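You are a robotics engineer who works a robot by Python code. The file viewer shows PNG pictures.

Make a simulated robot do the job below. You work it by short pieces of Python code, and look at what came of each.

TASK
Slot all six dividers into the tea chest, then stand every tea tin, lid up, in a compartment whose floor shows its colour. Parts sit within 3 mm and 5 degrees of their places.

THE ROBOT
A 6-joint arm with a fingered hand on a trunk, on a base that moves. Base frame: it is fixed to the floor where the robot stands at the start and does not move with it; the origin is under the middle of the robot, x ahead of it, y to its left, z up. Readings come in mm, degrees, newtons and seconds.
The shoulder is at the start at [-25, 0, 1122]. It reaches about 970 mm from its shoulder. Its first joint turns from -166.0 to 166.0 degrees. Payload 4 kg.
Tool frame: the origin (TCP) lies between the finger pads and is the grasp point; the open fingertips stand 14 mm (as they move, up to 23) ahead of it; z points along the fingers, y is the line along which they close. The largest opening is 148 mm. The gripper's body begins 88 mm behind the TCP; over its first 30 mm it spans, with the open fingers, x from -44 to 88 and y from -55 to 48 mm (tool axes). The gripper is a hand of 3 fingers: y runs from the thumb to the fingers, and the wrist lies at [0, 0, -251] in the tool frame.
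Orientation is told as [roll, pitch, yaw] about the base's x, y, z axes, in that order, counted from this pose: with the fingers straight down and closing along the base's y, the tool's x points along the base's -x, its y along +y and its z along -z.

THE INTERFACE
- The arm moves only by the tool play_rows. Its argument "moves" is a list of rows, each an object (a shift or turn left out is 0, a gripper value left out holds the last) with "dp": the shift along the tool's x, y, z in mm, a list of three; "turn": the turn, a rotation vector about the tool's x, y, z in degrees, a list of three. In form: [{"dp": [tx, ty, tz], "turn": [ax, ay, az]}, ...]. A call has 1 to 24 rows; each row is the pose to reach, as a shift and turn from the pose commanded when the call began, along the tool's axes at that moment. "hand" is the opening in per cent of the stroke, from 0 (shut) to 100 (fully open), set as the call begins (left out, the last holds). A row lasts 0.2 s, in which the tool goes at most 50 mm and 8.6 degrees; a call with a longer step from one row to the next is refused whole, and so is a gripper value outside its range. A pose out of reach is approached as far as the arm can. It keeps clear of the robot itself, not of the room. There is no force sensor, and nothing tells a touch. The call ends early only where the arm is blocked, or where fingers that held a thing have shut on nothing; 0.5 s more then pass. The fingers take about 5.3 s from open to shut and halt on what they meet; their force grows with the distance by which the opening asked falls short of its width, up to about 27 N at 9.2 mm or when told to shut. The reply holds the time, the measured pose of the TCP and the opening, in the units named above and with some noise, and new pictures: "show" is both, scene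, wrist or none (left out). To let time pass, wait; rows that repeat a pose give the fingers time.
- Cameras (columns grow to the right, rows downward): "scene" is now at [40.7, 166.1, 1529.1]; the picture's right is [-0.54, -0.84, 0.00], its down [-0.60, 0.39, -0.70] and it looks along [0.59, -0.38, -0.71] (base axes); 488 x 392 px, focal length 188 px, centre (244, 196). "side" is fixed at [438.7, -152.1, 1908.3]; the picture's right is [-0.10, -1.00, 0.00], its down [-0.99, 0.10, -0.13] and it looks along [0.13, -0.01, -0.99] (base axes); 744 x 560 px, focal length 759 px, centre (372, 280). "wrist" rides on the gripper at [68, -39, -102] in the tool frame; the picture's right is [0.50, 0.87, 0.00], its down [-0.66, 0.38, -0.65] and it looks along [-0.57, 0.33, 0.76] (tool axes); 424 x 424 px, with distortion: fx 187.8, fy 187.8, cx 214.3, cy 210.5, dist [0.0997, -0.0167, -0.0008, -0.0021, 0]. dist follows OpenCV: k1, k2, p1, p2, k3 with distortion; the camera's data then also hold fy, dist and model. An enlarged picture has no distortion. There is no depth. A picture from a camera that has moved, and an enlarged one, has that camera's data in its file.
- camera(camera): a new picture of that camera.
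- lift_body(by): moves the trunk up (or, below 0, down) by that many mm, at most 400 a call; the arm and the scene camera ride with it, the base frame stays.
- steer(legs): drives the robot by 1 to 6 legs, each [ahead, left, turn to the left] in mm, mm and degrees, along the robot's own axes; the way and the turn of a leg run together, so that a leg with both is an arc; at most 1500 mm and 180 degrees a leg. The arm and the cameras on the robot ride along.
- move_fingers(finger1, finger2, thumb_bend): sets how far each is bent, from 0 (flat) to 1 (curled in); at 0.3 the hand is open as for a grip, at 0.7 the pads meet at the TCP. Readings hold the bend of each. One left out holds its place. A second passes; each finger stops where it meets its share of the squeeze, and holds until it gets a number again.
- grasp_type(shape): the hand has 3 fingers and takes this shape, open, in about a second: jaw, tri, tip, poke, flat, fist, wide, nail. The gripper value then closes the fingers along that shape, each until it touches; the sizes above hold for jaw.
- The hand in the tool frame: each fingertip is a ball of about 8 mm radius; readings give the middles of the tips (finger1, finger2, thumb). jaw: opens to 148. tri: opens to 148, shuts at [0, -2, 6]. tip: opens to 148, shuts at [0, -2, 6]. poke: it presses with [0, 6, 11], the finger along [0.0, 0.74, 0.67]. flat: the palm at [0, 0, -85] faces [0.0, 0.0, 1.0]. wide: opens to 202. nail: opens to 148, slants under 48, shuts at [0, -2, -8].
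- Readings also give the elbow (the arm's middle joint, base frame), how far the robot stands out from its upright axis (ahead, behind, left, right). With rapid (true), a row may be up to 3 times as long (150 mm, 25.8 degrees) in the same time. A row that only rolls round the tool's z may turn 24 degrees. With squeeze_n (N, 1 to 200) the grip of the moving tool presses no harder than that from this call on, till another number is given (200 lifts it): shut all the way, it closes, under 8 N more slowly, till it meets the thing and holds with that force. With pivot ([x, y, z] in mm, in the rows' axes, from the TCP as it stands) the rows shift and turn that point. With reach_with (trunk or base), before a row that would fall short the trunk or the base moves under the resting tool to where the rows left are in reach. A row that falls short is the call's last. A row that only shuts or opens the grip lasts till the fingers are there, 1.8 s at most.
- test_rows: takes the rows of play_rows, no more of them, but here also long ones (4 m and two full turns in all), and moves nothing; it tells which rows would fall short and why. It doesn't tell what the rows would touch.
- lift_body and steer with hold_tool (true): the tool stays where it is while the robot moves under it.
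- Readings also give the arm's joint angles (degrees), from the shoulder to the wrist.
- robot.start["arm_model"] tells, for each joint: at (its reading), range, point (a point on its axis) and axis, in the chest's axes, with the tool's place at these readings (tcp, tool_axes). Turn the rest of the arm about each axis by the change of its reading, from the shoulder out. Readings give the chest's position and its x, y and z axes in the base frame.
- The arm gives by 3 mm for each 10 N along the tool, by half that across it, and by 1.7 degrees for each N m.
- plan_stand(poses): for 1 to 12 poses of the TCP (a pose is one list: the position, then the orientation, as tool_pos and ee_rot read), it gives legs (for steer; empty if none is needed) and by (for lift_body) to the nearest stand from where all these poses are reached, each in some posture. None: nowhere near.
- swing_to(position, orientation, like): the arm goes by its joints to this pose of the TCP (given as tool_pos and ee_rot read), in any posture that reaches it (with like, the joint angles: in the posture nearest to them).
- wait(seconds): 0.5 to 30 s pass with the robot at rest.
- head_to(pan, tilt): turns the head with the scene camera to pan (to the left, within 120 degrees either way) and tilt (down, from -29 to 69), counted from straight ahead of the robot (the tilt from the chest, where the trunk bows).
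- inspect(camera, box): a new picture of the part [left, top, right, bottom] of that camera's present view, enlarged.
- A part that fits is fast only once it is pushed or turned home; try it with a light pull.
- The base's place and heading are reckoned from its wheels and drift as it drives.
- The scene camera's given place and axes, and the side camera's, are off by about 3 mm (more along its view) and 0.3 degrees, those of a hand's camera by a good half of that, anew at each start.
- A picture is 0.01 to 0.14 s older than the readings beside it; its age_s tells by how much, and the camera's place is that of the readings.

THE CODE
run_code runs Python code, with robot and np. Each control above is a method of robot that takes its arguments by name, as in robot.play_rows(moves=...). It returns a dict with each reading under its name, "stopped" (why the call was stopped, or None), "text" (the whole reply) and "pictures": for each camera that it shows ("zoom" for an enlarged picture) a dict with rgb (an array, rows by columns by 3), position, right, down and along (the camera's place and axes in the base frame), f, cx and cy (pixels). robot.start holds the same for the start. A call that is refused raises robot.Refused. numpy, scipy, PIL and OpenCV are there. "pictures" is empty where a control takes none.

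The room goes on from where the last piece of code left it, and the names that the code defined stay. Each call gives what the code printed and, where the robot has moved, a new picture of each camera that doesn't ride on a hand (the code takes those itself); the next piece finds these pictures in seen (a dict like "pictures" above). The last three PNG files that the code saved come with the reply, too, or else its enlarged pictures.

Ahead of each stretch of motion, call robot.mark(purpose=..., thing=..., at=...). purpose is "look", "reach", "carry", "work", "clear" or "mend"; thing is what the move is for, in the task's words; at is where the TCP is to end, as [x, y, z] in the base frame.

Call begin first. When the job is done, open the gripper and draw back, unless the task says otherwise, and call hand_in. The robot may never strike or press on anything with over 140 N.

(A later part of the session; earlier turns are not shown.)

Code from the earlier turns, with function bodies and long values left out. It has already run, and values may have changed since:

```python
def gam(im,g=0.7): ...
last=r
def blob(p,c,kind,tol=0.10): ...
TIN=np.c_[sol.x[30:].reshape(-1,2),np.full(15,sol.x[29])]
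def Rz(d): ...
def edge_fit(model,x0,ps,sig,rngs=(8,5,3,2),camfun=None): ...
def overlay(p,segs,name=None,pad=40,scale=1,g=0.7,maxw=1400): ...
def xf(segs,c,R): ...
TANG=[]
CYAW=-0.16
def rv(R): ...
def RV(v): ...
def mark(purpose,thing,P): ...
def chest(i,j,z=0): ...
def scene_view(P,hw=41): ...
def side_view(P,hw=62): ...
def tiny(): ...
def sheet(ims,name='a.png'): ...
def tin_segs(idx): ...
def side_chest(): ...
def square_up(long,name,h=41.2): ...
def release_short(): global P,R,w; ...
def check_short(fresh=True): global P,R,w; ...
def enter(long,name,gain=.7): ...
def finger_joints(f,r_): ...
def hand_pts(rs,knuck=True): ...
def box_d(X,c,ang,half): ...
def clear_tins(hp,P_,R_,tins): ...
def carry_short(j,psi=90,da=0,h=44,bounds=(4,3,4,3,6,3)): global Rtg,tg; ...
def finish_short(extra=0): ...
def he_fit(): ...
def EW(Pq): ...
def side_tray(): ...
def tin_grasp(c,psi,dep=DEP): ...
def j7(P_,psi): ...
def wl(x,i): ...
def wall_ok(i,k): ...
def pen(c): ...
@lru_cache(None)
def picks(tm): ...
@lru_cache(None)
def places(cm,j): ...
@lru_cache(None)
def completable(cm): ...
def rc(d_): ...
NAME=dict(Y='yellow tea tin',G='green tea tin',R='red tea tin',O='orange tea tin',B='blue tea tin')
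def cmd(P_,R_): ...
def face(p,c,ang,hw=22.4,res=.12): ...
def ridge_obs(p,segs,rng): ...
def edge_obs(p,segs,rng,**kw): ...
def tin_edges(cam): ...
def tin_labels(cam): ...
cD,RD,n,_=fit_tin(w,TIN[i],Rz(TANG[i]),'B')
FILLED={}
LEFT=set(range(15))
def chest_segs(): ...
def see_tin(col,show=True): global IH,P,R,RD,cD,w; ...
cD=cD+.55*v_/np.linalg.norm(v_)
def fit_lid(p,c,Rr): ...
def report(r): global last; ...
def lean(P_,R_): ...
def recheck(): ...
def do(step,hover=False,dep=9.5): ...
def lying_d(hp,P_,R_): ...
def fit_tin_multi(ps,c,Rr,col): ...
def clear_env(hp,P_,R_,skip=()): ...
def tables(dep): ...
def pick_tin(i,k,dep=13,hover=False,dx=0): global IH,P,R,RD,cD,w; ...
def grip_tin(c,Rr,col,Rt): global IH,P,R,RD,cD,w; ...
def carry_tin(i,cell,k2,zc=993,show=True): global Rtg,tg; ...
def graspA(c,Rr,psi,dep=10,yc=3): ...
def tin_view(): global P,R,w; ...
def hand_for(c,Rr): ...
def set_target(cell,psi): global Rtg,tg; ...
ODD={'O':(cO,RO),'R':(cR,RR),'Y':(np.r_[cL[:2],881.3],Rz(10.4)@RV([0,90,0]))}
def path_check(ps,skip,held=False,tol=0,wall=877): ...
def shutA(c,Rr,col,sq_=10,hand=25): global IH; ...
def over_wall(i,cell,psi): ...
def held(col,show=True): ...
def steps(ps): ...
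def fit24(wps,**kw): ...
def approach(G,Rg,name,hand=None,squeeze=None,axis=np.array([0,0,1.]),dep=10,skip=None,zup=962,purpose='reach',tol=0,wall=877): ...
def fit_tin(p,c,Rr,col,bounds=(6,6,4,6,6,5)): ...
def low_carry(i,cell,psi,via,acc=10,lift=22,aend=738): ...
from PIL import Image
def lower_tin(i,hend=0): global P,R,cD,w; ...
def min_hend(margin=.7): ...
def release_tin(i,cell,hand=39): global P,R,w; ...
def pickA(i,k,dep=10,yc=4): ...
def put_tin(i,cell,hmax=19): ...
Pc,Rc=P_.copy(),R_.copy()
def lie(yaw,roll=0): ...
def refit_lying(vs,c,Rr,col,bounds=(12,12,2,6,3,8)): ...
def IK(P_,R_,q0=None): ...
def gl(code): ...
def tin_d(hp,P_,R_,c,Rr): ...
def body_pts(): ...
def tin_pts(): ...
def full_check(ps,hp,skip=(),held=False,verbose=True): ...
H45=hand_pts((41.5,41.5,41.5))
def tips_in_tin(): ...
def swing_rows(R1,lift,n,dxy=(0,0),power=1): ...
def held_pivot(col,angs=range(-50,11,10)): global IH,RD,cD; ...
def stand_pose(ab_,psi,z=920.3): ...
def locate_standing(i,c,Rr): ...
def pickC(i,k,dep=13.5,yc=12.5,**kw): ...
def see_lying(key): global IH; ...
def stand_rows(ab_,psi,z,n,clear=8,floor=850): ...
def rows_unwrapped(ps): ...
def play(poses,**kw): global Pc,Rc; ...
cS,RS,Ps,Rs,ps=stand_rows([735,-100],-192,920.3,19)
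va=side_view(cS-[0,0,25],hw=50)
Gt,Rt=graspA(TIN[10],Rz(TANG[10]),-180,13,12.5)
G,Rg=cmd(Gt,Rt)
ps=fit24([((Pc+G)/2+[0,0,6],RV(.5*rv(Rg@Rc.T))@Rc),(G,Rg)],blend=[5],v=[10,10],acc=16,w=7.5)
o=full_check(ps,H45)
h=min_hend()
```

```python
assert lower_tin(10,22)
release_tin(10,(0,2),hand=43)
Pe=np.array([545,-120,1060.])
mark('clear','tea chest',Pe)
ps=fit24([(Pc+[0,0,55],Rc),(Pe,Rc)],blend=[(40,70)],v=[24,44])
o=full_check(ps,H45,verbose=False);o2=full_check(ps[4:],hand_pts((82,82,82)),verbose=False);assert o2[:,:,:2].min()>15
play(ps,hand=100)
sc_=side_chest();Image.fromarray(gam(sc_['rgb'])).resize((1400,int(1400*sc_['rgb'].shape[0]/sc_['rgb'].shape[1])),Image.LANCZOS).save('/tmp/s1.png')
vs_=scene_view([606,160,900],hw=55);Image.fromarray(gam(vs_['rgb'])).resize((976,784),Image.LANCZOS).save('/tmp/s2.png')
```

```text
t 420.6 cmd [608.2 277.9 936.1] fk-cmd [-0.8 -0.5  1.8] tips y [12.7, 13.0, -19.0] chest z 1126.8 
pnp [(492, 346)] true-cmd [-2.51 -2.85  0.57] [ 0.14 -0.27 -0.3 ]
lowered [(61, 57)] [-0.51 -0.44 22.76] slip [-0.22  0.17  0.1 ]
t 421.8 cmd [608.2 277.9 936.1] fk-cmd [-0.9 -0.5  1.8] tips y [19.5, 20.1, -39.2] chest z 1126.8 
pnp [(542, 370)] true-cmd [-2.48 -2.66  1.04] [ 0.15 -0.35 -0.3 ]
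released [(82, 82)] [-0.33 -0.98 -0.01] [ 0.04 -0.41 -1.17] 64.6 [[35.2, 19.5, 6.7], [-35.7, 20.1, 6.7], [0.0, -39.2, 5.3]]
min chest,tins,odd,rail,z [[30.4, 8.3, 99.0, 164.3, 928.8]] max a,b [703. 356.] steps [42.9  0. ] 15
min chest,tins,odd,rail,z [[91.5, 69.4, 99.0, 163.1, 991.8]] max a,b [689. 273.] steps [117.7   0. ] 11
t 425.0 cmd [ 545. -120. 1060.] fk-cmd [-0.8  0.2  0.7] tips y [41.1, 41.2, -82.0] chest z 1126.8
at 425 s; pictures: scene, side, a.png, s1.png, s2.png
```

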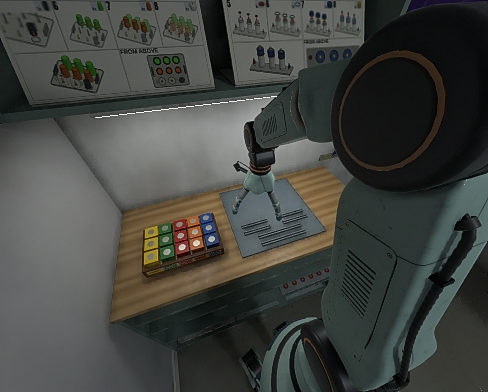

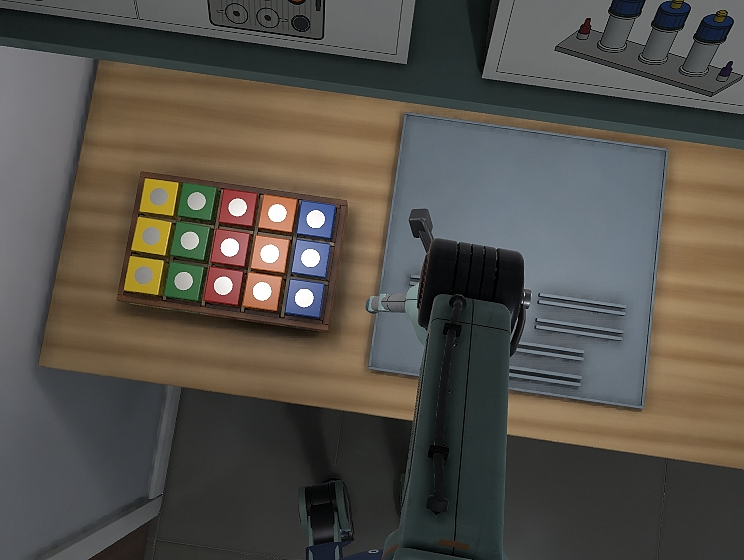

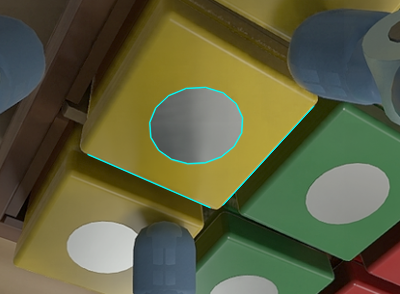

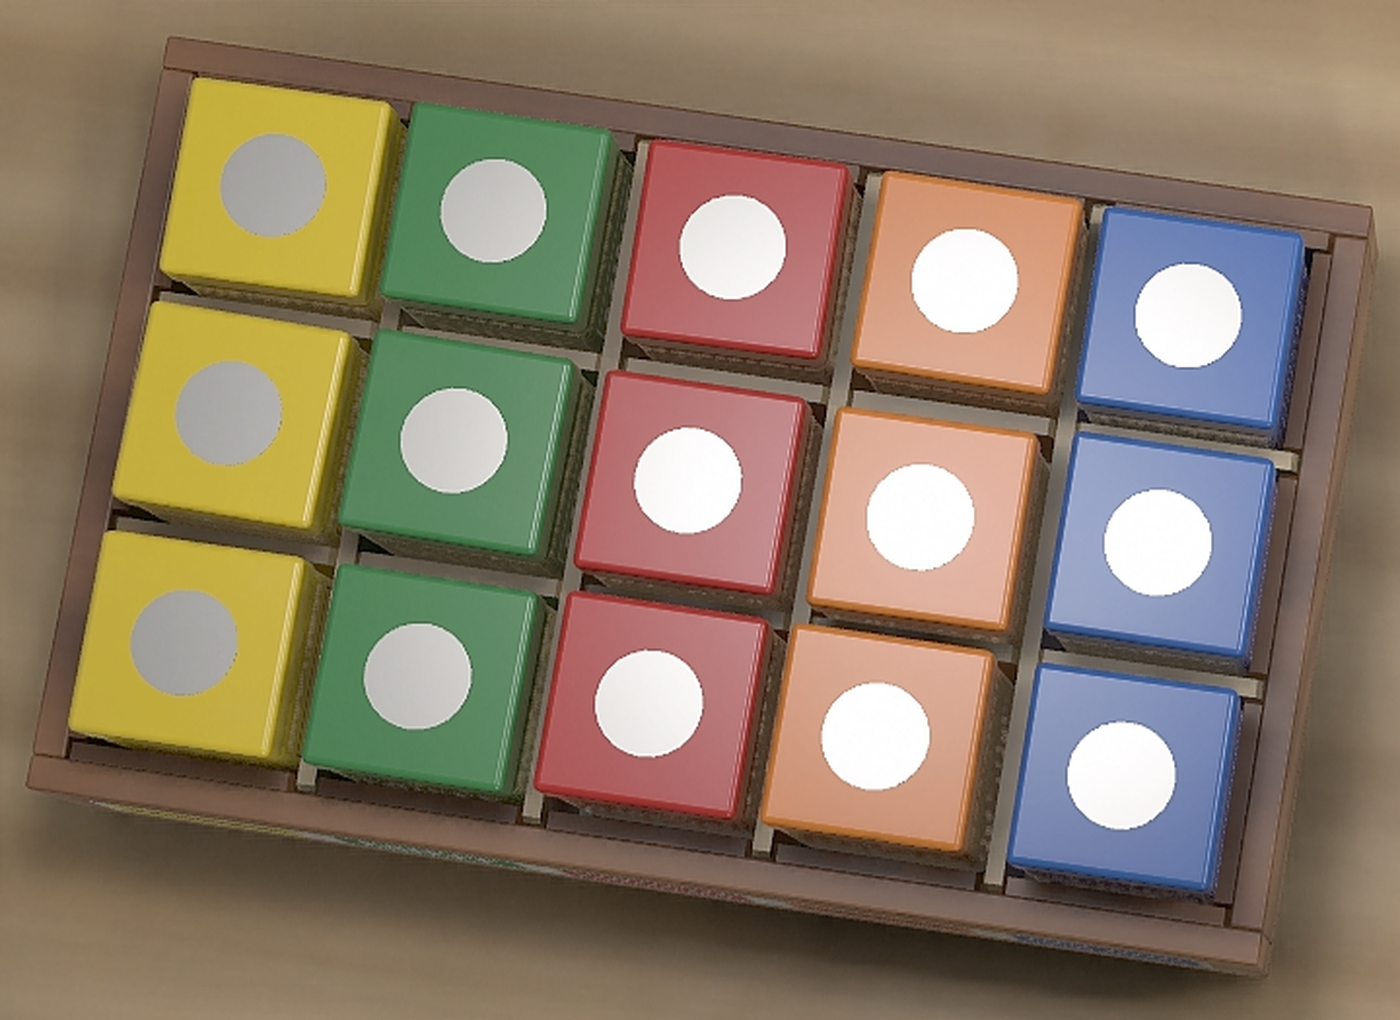

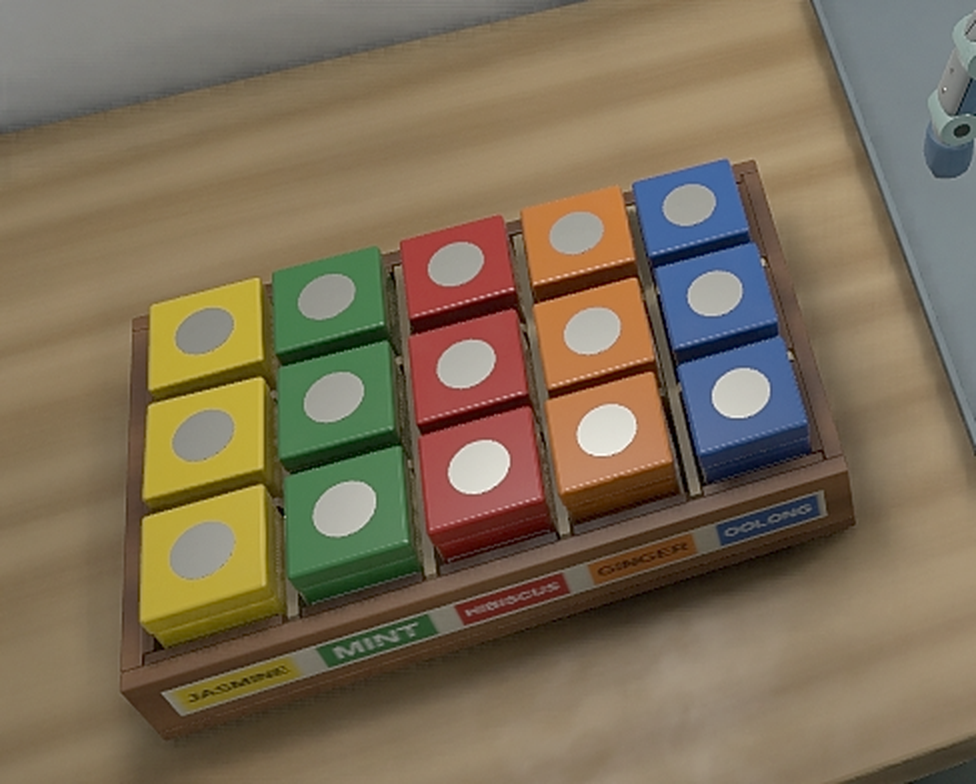

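```python
for p_ in (sc_,vs_): p_['fl']=np.sqrt(p_['rgb'].astype(np.float32)*255)
res=[]
for i_ in (-1,0,1):
    for j_ in (2,1,0,-1,-2):
        t_=chest(i_,j_,22.4);b_=blob(sc_,t_,'disc');c_1=np.r_[(b_ if b_ is not None else FILLED[(i_,j_)])[:2],922.4]
        sg=[[s for s in tin_edges(p_['position']-c_1) if s[0][2]>-10] for p_ in (sc_,vs_)]
        x,n=edge_fit(lambda x,k:xf(sg[k],c_1+x[:3],Rz(CYAW+x[3])),np.zeros(4),[sc_,vs_],(3,3,3,3),rngs=(6,4,3,2))
        d=c_1+x[:3]-t_;res.append(np.r_[d,x[3]]);print((i_,j_),d.round(1),'r %.1f yaw %.1f'%(np.hypot(*d[:2]),x[3]),n)
res=np.array(res);print('z spread',np.ptp(res[:,2]).round(2),'max r',np.hypot(res[:,0],res[:,1]).max().round(2),'max yaw',np.abs(res[:,3]).max().round(1))
tiny()
```

```text
(-1, 2) [-0.2 -0.6  0.4] r 0.7 yaw 0.0 [(62, 62), (48, 44)]
(-1, 1) [-0.3 -0.6  0.3] r 0.7 yaw -0.2 [(62, 62), (47, 47)]
(-1, 0) [ 1.2 -0.1  0.1] r 1.2 yaw -0.2 [(62, 62), (47, 47)]
(-1, -1) [1.1 1.7 0.2] r 2.0 yaw -0.1 [(62, 60), (47, 40)]
(-1, -2) [ 0.3 -1.4  0.2] r 1.4 yaw 0.2 [(62, 62), (50, 49)]
(0, 2) [-0.3 -1.   0.2] r 1.1 yaw -1.5 [(62, 62), (47, 47)]
(0, 1) [0.9 0.5 0.1] r 1.0 yaw -1.1 [(61, 61), (44, 43)]
(0, 0) [-0.7 -0.3  0.2] r 0.7 yaw -0.2 [(62, 62), (46, 46)]
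(0, -1) [-1.5 -0.5  0.2] r 1.5 yaw 5.0 [(61, 42), (45, 40)]
(0, -2) [ 0.6 -1.3  0.1] r 1.5 yaw -0.1 [(59, 44), (51, 50)]
(1, 2) [ 0.1 -1.5 -0.1] r 1.5 yaw 0.4 [(60, 56), (46, 46)]
(1, 1) [ 1.4  1.  -0.1] r 1.7 yaw -0.5 [(60, 55), (46, 46)]
(1, 0) [ 1.  -1.3 -0.4] r 1.6 yaw 0.9 [(61, 54), (44, 44)]
(1, -1) [ 0.8 -1.7 -0.1] r 1.9 yaw -0.4 [(61, 61), (44, 44)]
(1, -2) [ 0.2 -0.1 -0.2] r 0.2 yaw 0.7 [(61, 51), (49, 48)]
z spread 0.78 max r 2.01 max yaw 5.0
at 425 s; pictures: z.png
```

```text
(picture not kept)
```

```python
t_=chest(0,-1,22.4);va=side_view(t_,hw=36);va['fl']=np.sqrt(va['rgb'].astype(np.float32)*255);c_1=t_+[-1.5,-.5,0]
sg=[s for s in tin_edges(va['position']-c_1) if s[0][2]>-10]
for y_ in (-3,0,3):
    x,n=edge_fit(lambda x,k:xf(sg,c_1+[x[0],x[1],0],Rz(CYAW+y_+x[2])),np.zeros(3),[va],(3,3,3),rngs=(12,8,5,3,2));print(y_,'->',round(y_+x[2],2),x[:2],n)
sheet([overlay(va,xf(sg,c_1,Rz(CYAW)),maxw=600,pad=120)])
```

```text
-3 -> 0.23 [0.13 0.08] [(146, 87)]
0 -> 0.23 [0.13 0.08] [(146, 87)]
3 -> 0.24 [0.13 0.08] [(146, 87)]
at 425 s; pictures: a.png
```

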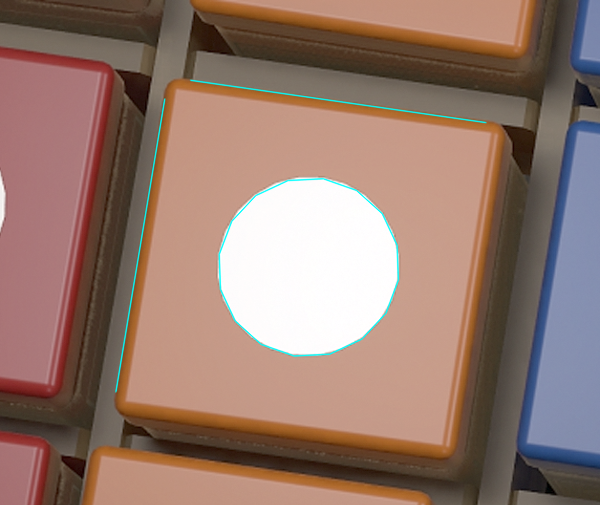

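Request:
hand_in()

```text
Handed in.
```

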